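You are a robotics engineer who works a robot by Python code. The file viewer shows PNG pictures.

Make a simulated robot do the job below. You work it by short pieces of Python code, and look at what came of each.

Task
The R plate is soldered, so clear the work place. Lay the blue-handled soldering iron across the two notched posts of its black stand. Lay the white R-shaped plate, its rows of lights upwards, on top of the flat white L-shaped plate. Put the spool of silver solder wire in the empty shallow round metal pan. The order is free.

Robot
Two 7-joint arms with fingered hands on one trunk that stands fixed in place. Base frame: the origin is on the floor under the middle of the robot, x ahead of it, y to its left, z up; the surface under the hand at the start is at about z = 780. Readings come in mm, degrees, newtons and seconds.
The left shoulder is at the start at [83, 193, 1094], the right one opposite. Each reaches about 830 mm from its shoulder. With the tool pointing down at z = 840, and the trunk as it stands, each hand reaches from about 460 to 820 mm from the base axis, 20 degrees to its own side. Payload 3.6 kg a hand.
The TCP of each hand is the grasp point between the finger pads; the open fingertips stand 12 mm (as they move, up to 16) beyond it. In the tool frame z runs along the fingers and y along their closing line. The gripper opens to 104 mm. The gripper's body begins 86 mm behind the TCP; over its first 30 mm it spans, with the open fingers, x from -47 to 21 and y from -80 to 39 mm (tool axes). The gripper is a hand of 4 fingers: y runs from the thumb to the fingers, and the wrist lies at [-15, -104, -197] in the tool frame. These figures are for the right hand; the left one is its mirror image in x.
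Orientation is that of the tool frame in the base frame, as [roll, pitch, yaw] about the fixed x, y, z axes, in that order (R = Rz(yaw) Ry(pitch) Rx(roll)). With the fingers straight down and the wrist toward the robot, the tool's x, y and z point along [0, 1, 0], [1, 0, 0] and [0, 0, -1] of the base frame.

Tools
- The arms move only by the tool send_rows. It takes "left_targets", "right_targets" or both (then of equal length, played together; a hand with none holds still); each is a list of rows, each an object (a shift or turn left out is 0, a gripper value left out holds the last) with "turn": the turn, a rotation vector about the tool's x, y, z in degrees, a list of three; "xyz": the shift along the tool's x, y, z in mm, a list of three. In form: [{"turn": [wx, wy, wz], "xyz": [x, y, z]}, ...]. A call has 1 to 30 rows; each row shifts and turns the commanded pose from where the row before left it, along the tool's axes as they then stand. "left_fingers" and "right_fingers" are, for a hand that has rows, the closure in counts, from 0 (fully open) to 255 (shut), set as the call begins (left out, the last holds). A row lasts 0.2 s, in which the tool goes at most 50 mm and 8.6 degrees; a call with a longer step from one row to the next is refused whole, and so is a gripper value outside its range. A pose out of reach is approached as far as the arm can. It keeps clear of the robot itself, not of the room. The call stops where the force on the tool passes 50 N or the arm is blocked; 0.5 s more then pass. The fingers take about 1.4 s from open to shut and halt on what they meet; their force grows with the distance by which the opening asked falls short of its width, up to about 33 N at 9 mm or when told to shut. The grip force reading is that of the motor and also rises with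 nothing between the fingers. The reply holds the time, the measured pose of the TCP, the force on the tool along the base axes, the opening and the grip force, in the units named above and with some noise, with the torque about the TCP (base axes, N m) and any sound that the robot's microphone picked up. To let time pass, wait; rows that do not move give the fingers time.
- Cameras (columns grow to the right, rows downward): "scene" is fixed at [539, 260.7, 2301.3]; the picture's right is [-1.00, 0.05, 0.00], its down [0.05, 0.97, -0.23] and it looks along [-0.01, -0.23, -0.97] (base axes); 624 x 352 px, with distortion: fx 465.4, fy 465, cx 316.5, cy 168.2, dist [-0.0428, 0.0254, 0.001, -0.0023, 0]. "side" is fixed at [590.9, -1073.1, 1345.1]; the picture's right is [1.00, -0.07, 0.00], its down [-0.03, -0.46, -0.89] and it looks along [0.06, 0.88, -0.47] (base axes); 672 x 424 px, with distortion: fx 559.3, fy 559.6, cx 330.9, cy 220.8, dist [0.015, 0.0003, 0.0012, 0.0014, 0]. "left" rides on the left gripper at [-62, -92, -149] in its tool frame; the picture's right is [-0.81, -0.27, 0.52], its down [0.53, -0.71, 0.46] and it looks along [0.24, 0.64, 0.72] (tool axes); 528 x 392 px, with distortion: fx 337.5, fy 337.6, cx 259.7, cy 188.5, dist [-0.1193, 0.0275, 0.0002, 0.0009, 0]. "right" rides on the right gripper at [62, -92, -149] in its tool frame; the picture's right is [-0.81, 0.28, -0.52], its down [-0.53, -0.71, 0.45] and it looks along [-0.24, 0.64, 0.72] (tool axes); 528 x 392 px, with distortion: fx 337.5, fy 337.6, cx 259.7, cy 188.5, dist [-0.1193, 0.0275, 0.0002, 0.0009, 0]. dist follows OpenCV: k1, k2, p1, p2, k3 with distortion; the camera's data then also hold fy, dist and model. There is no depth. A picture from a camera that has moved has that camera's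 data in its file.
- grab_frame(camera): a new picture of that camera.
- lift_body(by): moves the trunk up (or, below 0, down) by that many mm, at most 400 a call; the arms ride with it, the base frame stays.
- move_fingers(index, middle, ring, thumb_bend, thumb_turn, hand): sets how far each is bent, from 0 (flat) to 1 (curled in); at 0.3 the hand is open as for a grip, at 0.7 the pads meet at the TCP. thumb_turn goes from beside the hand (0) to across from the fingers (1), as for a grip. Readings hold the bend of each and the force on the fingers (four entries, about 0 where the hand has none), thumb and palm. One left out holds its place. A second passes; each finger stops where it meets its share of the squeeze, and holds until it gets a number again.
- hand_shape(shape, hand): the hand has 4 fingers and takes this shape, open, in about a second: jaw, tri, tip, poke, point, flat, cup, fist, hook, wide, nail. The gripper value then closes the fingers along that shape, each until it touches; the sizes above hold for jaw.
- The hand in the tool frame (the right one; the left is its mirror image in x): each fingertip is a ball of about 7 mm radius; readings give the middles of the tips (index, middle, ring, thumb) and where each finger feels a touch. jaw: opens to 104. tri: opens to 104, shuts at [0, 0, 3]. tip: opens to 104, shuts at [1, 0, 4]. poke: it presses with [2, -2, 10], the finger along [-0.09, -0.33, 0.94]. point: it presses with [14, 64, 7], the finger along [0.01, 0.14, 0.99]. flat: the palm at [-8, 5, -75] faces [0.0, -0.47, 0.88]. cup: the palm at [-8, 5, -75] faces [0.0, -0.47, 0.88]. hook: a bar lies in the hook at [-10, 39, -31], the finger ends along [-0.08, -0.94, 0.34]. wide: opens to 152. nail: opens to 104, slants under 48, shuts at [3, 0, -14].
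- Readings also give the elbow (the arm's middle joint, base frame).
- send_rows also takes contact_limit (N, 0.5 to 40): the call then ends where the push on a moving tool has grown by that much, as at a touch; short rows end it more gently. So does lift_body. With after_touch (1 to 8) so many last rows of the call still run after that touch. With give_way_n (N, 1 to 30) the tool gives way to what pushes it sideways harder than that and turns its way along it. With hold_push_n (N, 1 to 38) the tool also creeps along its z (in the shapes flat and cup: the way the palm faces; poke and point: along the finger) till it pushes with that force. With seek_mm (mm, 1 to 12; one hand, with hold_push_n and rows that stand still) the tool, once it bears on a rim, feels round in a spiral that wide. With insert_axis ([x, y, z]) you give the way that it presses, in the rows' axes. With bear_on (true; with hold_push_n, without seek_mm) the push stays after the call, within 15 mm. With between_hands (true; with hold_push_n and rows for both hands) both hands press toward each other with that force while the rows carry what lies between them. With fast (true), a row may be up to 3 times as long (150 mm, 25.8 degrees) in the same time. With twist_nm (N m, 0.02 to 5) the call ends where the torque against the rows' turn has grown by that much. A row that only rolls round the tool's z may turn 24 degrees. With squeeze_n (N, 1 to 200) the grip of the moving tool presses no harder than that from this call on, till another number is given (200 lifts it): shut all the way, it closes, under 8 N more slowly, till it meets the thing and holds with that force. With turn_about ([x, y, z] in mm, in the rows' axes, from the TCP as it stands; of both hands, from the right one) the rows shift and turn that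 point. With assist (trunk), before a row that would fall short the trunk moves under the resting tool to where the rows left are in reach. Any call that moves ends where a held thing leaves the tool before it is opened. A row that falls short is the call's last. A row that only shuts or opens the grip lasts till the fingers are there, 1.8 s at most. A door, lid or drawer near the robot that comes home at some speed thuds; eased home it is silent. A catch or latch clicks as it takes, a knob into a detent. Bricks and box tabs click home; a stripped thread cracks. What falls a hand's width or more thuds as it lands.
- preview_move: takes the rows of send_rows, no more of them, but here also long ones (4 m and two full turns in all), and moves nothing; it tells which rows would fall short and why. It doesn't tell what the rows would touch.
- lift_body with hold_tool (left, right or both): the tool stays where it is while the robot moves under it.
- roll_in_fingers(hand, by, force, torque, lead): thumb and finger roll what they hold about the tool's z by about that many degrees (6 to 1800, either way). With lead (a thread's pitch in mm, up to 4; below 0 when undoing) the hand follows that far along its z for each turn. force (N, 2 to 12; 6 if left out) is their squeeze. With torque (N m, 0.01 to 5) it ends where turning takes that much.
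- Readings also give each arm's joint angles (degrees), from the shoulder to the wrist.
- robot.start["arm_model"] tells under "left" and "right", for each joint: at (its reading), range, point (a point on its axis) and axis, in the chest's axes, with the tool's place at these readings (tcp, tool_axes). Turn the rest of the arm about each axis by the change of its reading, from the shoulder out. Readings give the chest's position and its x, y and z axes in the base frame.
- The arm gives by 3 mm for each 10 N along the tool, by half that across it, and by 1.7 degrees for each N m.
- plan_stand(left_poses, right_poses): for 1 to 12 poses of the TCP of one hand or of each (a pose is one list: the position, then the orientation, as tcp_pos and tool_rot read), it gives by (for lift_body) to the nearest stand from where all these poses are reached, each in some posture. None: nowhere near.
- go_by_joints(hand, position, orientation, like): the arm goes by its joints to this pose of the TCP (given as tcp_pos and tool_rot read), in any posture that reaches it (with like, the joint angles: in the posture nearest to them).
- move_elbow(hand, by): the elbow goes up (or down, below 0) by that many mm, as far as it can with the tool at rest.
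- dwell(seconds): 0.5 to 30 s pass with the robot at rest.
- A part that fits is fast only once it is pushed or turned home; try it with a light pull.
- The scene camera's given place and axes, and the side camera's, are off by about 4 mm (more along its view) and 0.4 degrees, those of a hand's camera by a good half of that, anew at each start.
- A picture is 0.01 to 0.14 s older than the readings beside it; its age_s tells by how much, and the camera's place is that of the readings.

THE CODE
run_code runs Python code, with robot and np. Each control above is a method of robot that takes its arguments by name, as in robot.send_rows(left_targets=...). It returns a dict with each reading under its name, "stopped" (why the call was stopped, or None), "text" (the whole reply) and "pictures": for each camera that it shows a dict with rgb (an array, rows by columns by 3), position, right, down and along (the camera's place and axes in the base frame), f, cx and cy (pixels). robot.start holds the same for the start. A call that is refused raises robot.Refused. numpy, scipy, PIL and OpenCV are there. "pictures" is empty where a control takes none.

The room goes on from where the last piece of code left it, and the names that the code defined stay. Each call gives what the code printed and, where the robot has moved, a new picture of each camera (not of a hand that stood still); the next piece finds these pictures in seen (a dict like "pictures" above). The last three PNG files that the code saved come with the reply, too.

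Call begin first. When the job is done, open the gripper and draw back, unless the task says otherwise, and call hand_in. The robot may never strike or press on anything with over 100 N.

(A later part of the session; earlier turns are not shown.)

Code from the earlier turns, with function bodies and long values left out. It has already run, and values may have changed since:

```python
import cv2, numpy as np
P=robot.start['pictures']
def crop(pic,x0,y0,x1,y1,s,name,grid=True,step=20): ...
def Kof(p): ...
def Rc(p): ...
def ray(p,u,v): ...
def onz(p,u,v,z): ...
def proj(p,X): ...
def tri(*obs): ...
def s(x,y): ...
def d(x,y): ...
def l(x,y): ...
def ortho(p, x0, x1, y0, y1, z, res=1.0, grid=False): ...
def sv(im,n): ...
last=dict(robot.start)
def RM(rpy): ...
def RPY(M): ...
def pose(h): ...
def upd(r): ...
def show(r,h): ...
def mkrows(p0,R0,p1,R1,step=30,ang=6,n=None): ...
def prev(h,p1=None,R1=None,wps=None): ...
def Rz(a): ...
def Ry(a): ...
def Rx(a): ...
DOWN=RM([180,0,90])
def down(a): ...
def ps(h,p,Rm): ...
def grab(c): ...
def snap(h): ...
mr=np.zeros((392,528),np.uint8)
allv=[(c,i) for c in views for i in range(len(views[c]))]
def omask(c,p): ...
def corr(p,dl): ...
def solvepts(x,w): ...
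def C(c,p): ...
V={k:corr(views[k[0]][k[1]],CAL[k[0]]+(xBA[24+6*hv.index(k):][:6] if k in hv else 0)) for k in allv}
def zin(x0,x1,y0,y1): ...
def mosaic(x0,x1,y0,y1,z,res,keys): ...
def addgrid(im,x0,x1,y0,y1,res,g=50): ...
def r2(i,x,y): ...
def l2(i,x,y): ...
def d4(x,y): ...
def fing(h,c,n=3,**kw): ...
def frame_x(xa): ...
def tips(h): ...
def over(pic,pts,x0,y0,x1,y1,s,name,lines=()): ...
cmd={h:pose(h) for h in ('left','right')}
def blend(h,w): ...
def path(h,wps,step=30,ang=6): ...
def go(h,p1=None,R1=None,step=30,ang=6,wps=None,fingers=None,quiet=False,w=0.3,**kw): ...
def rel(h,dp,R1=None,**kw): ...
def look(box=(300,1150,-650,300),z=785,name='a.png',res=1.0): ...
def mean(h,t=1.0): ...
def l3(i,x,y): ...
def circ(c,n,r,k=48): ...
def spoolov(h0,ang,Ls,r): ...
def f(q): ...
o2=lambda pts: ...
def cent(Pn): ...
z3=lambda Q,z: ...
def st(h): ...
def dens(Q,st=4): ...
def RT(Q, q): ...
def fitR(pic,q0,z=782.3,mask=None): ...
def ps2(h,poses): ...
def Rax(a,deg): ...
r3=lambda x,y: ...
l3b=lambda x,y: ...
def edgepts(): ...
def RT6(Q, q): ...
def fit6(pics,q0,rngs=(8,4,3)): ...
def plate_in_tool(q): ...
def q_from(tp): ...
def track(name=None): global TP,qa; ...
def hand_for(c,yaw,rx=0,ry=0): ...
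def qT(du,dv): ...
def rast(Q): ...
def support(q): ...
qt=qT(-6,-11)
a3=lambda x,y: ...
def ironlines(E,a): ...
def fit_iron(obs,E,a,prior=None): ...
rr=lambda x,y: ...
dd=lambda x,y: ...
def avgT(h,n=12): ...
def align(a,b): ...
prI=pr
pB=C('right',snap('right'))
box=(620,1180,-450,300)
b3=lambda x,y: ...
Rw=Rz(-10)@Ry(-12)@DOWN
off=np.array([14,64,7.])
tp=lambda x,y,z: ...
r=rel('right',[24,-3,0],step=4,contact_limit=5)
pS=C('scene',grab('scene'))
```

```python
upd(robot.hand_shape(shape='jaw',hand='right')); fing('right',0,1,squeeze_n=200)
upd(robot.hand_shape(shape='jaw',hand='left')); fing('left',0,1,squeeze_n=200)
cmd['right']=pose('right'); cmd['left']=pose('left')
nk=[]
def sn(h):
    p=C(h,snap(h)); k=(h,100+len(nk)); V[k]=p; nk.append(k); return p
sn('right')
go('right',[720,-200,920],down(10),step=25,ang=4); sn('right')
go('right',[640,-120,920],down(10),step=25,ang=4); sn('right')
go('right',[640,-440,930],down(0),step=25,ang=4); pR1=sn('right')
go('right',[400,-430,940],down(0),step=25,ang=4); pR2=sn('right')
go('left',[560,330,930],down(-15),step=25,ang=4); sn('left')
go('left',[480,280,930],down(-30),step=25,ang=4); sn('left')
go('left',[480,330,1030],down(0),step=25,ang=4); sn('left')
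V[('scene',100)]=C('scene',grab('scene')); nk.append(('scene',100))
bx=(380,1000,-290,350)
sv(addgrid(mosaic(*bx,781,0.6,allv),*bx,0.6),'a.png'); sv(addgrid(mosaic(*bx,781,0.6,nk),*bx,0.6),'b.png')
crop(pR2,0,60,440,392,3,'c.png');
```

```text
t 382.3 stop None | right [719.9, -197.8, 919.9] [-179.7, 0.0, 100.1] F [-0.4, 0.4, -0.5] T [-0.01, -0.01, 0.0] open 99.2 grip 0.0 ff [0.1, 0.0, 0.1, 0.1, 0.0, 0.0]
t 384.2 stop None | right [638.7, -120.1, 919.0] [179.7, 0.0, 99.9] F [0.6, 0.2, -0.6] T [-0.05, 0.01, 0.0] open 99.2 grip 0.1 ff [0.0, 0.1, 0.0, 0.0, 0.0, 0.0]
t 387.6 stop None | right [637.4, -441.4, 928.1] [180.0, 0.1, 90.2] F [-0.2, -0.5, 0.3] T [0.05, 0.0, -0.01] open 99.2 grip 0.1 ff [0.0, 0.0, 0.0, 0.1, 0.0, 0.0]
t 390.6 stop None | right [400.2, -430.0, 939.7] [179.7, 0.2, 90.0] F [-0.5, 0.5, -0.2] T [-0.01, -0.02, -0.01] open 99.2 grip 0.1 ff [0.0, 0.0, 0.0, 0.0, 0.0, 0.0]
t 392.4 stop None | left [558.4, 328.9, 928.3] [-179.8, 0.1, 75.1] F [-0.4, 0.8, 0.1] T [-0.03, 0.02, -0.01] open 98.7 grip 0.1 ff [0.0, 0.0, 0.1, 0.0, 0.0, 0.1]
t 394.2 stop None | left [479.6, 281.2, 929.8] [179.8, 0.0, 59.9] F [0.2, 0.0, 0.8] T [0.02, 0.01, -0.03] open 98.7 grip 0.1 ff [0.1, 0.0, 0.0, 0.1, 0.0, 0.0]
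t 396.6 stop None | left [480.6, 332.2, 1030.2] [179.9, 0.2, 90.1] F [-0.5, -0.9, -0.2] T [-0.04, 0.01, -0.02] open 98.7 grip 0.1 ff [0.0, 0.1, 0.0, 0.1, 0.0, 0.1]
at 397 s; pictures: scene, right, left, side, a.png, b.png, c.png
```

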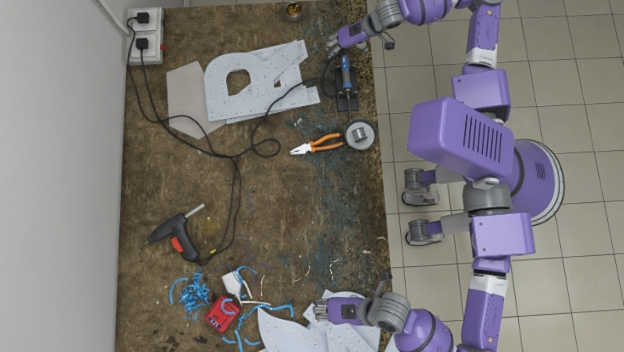

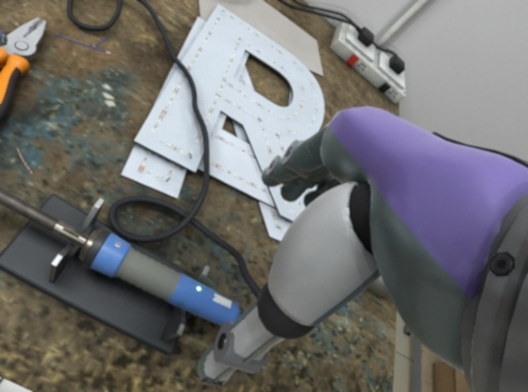

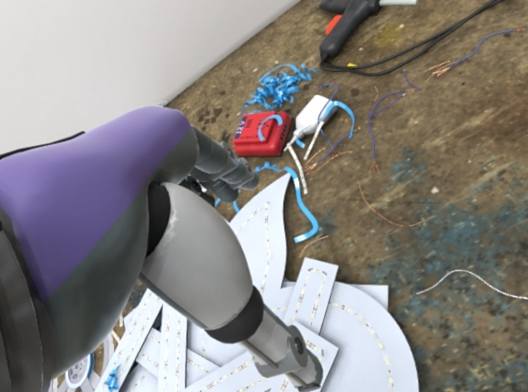

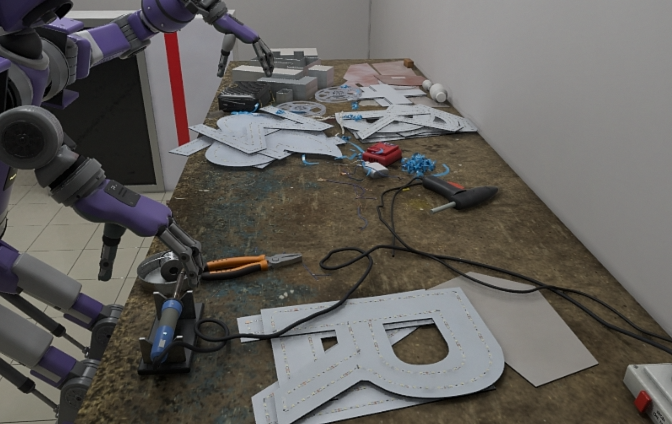

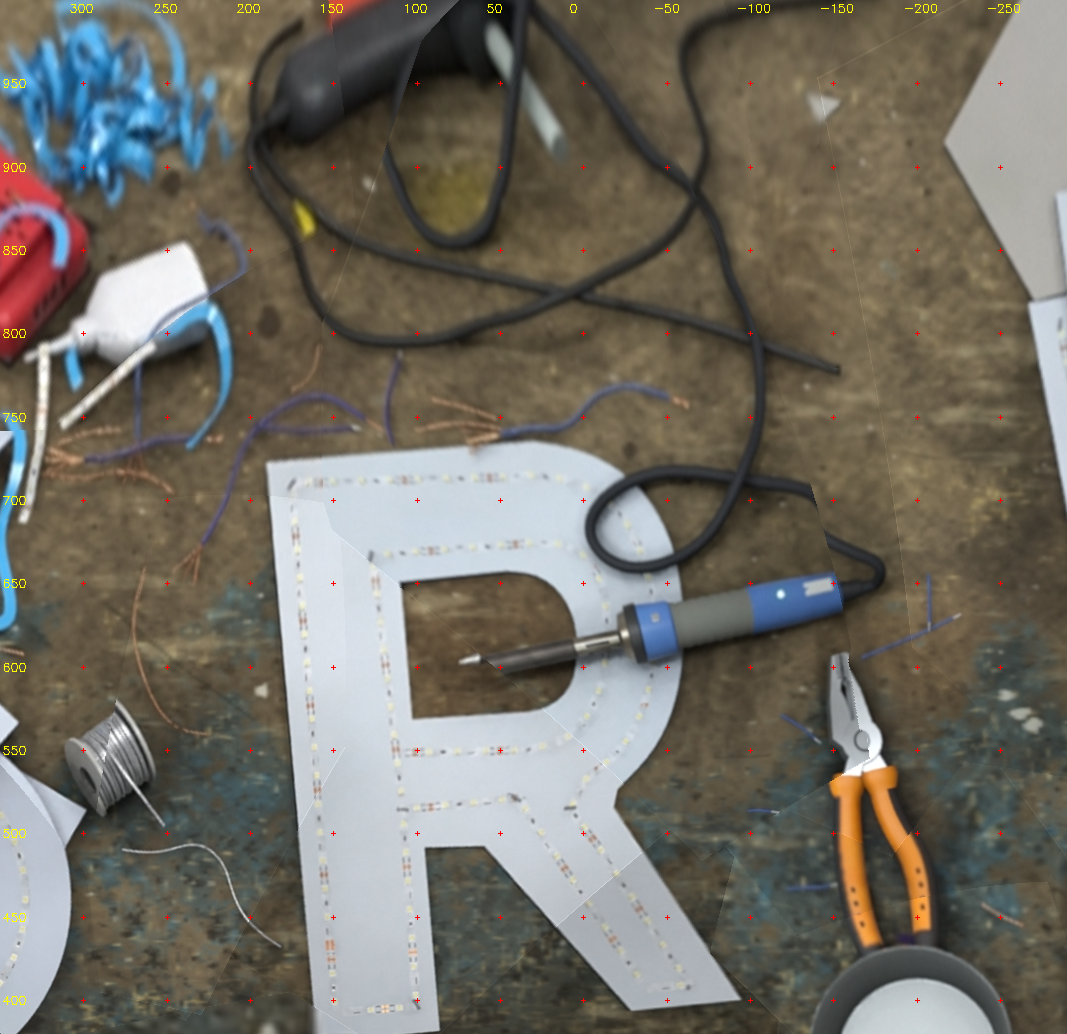

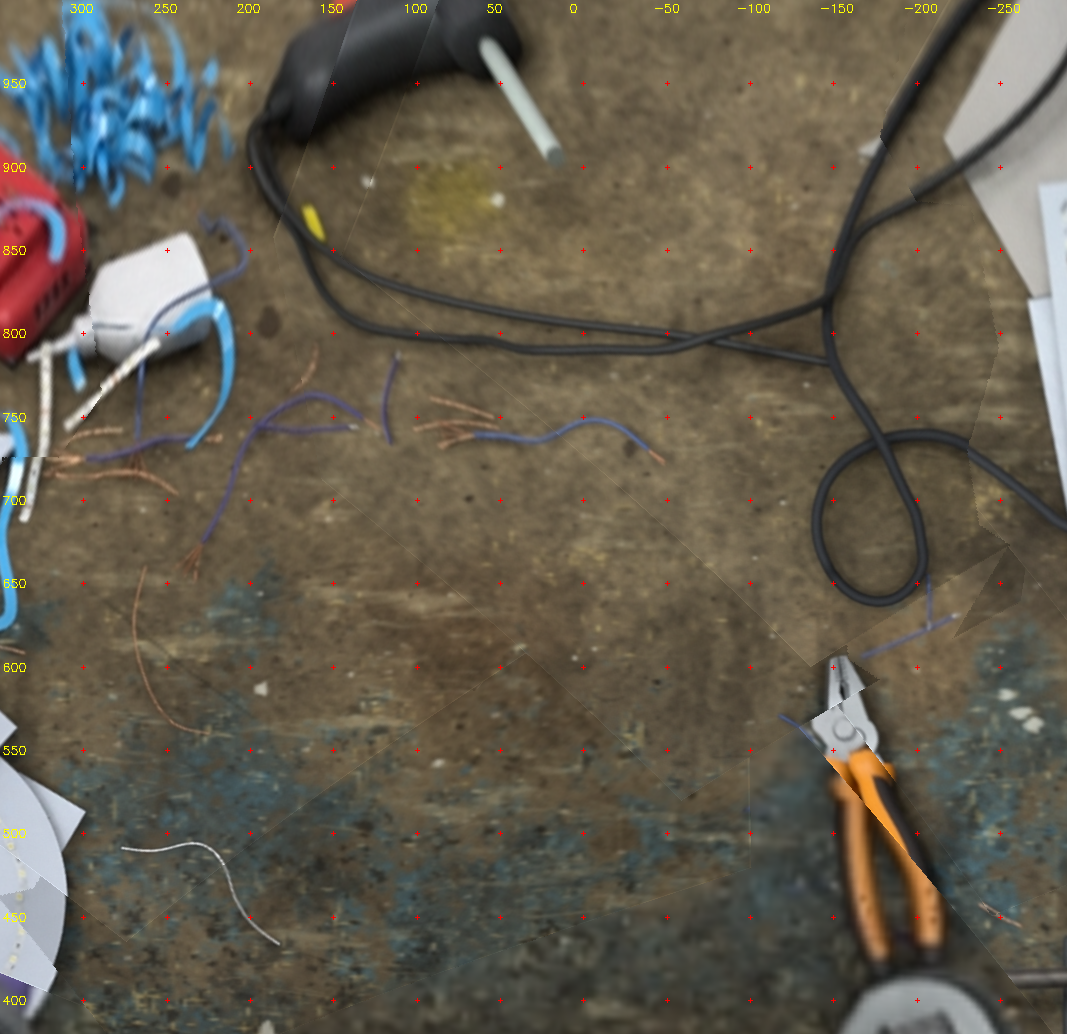

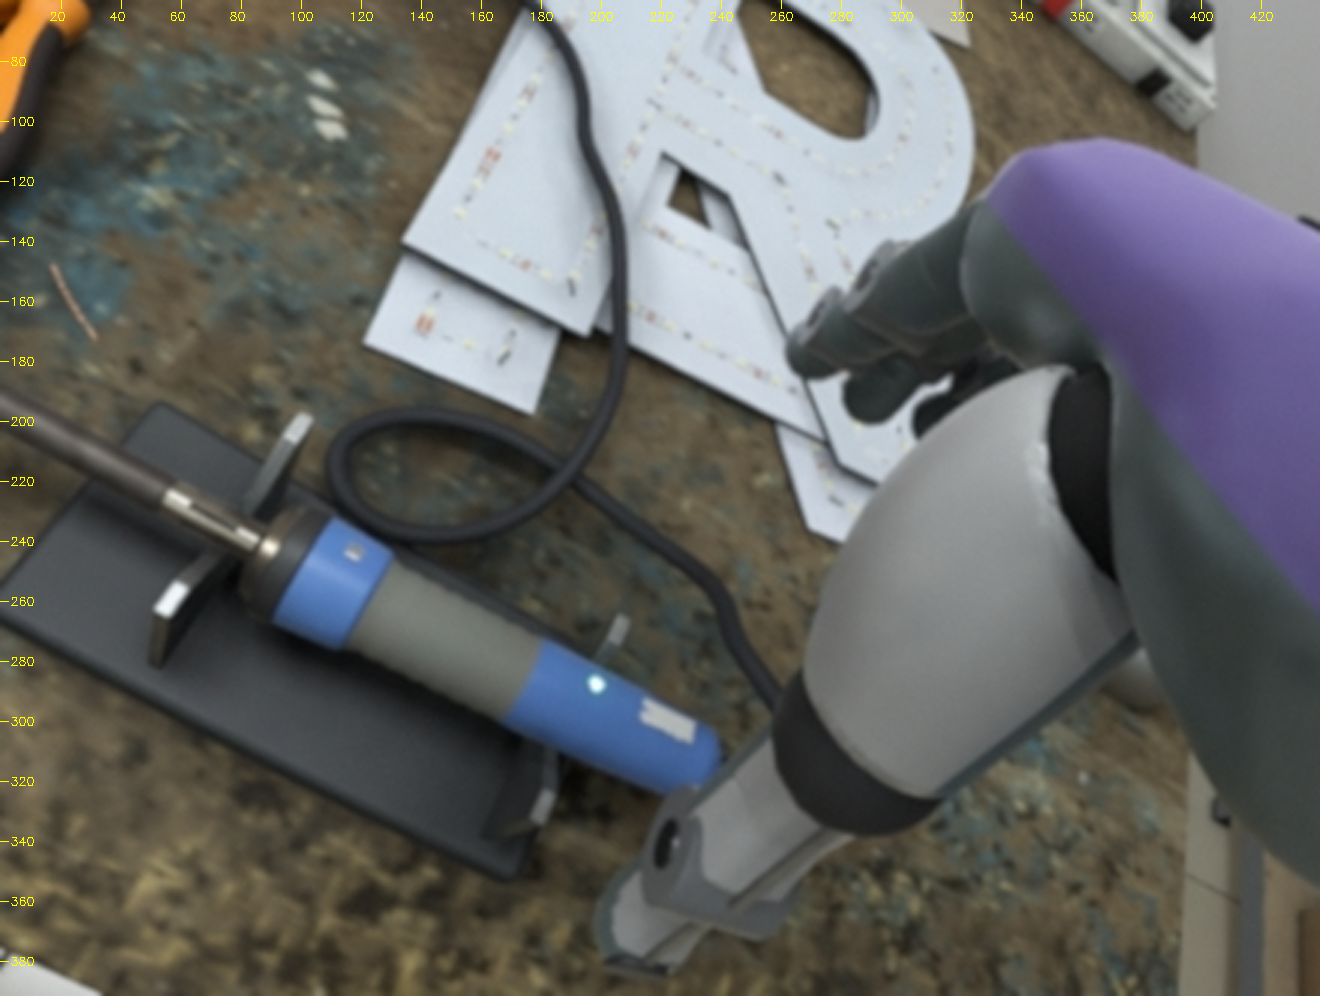

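```python
c3=lambda p,x,y:(p,x/3-.5,60+y/3-.5)
print('led',tri(c3(prI,464,606),c3(pR2,596,684)),'screw',tri(c3(prI,207,461),c3(pR2,353,551)),'label',tri(c3(prI,541,647),c3(pR2,668,720)))
print('R corners',tri(c3(prI,303,169),c3(pR2,402,242)),tri(c3(prI,496,266),c3(pR2,588,332)),tri(c3(prI,586,91),c3(pR2,661,151)))
go('right',wps=[([420,-400,1010],down(0)),([440,-330,1030],down(0))],step=25,ang=4)
s0=grab('side'); sc0=grab('scene')
r=upd(robot.dwell(seconds=20)); print([l_ for l_ in r['text'].split('\n') if 'sound' in l_])
s1=grab('side'); sc1=grab('scene')
qf=fit6([(C('scene',sc1),None),(C('side',s1),None),(pR1,mr)],[qt[0]-2,qt[1],3,789.7,0,0],rngs=(5,3)); print(support(qf[:3]))
sv(np.hstack([crop(s0,125,235,255,385,4,'a.png'),crop(s1,125,235,255,385,4,'a.png')]),'a.png')
sv(ortho(C('scene',sc1),290,1000,-650,-80,790,0.7,True),'b.png'); crop(pR1,0,0,528,392,2,'c.png');
```

```text
led (array([ 409.3, -434.7,  832.4]), array([0.6, 0.6])) screw (array([ 410.7, -361.7,  827.4]), array([0.5, 0.5])) label (array([ 409.4, -457.2,  833.8]), array([0.4, 0.4]))
R corners (array([ 541.5, -314.6,  776.7]), array([0.7, 0.7])) (array([ 550.6, -390.2,  779.8]), array([0.3, 0.3])) (array([ 664.4, -377.2,  776.6]), array([0.3, 0.3]))
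t 399.2 stop None | right [440.2, -328.5, 1031.6] [179.9, 0.1, 90.0] F [-0.2, 0.4, -0.3] T [0.0, 0.02, 0.0] open 99.2 grip 0.1 ff [0.1, 0.0, 0.0, 0.1, 0.1, 0.0]
[]
fit6 [ 160.1 -472.2    1.8  791.1   -0.1    0.1] [80, 199, 83] 0.2718118383826699
(np.uint64(28343), np.float64(46.338439112448555))
at 419 s; pictures: scene, right, side, a.png, b.png, c.png
```

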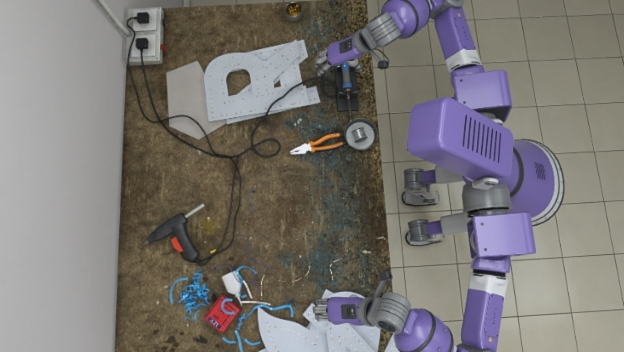

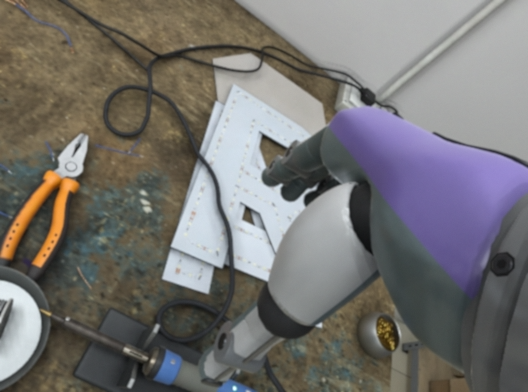

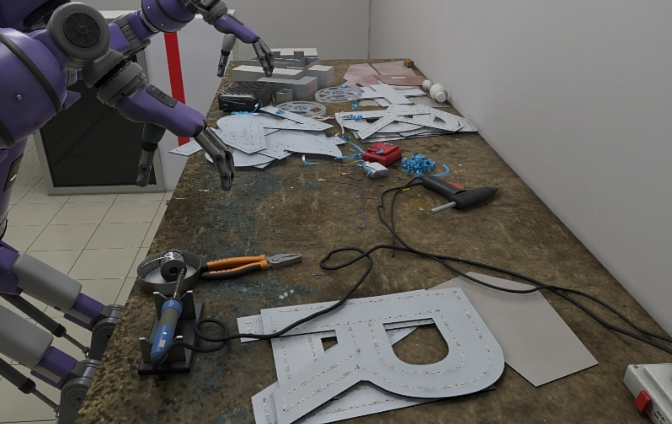

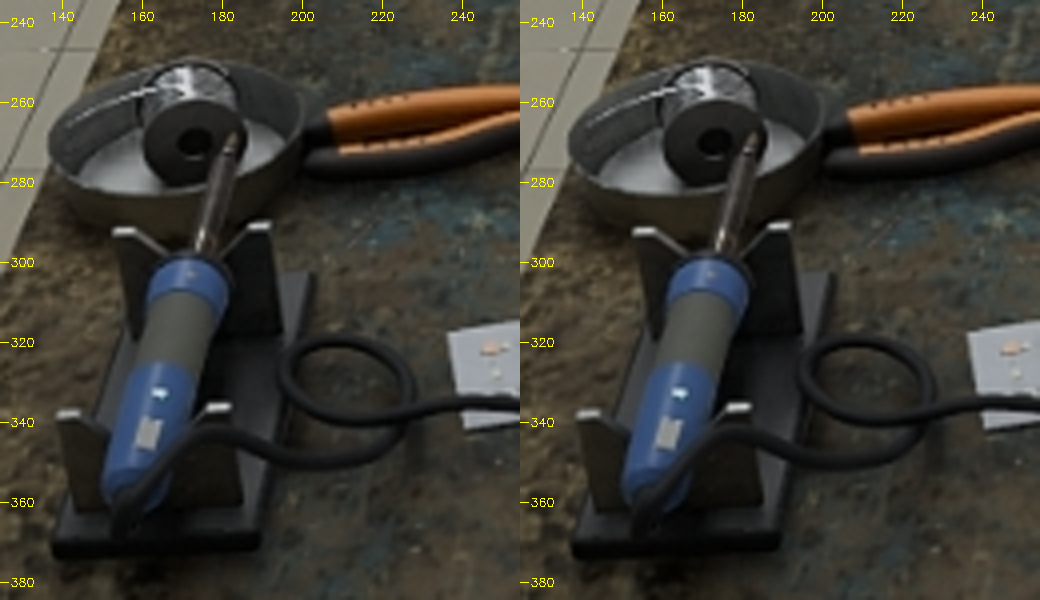

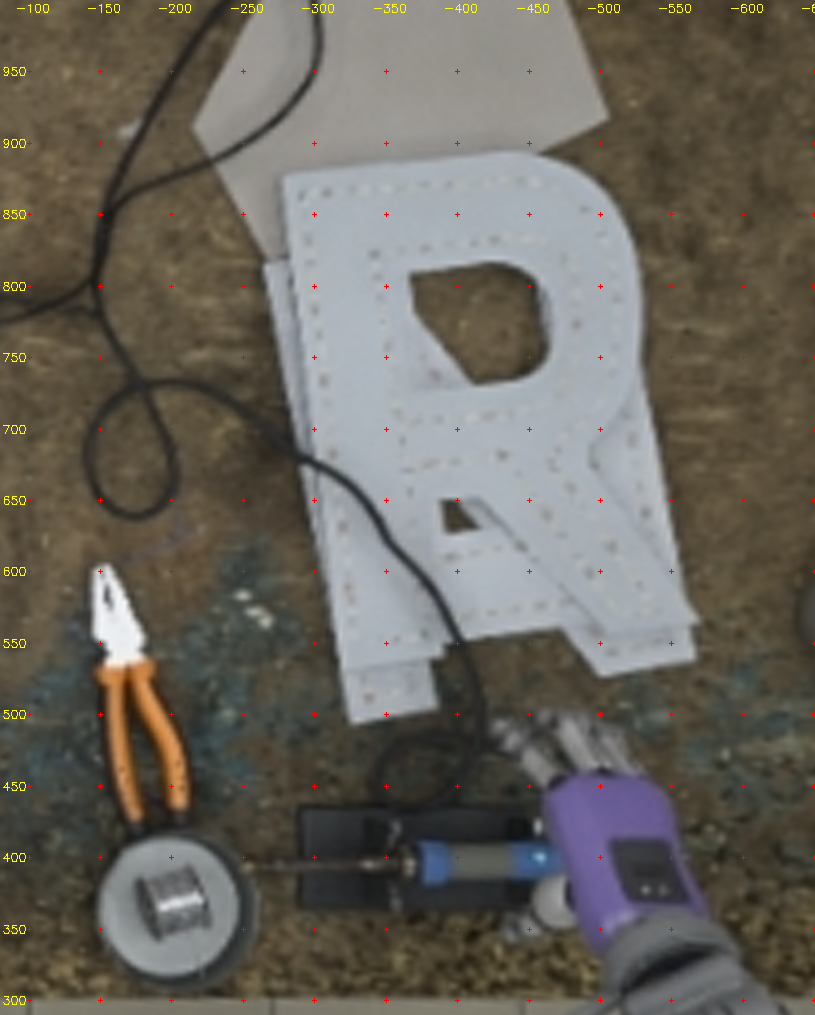

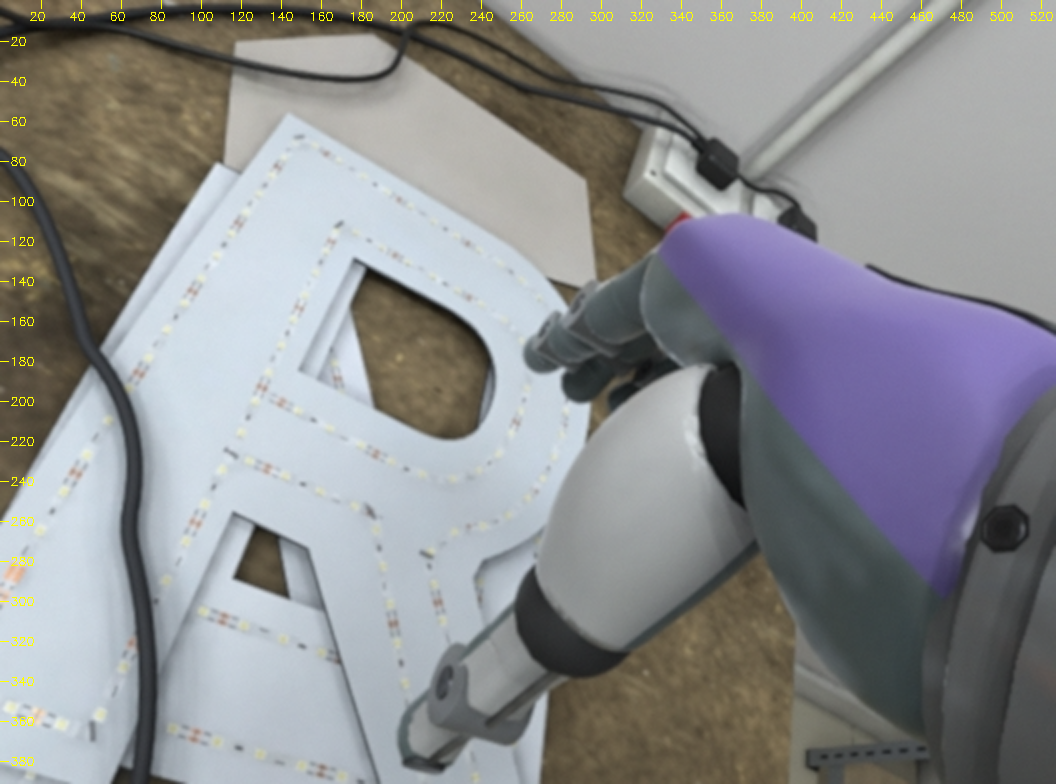

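Request:
hand_in()

```text
Handed in.
```

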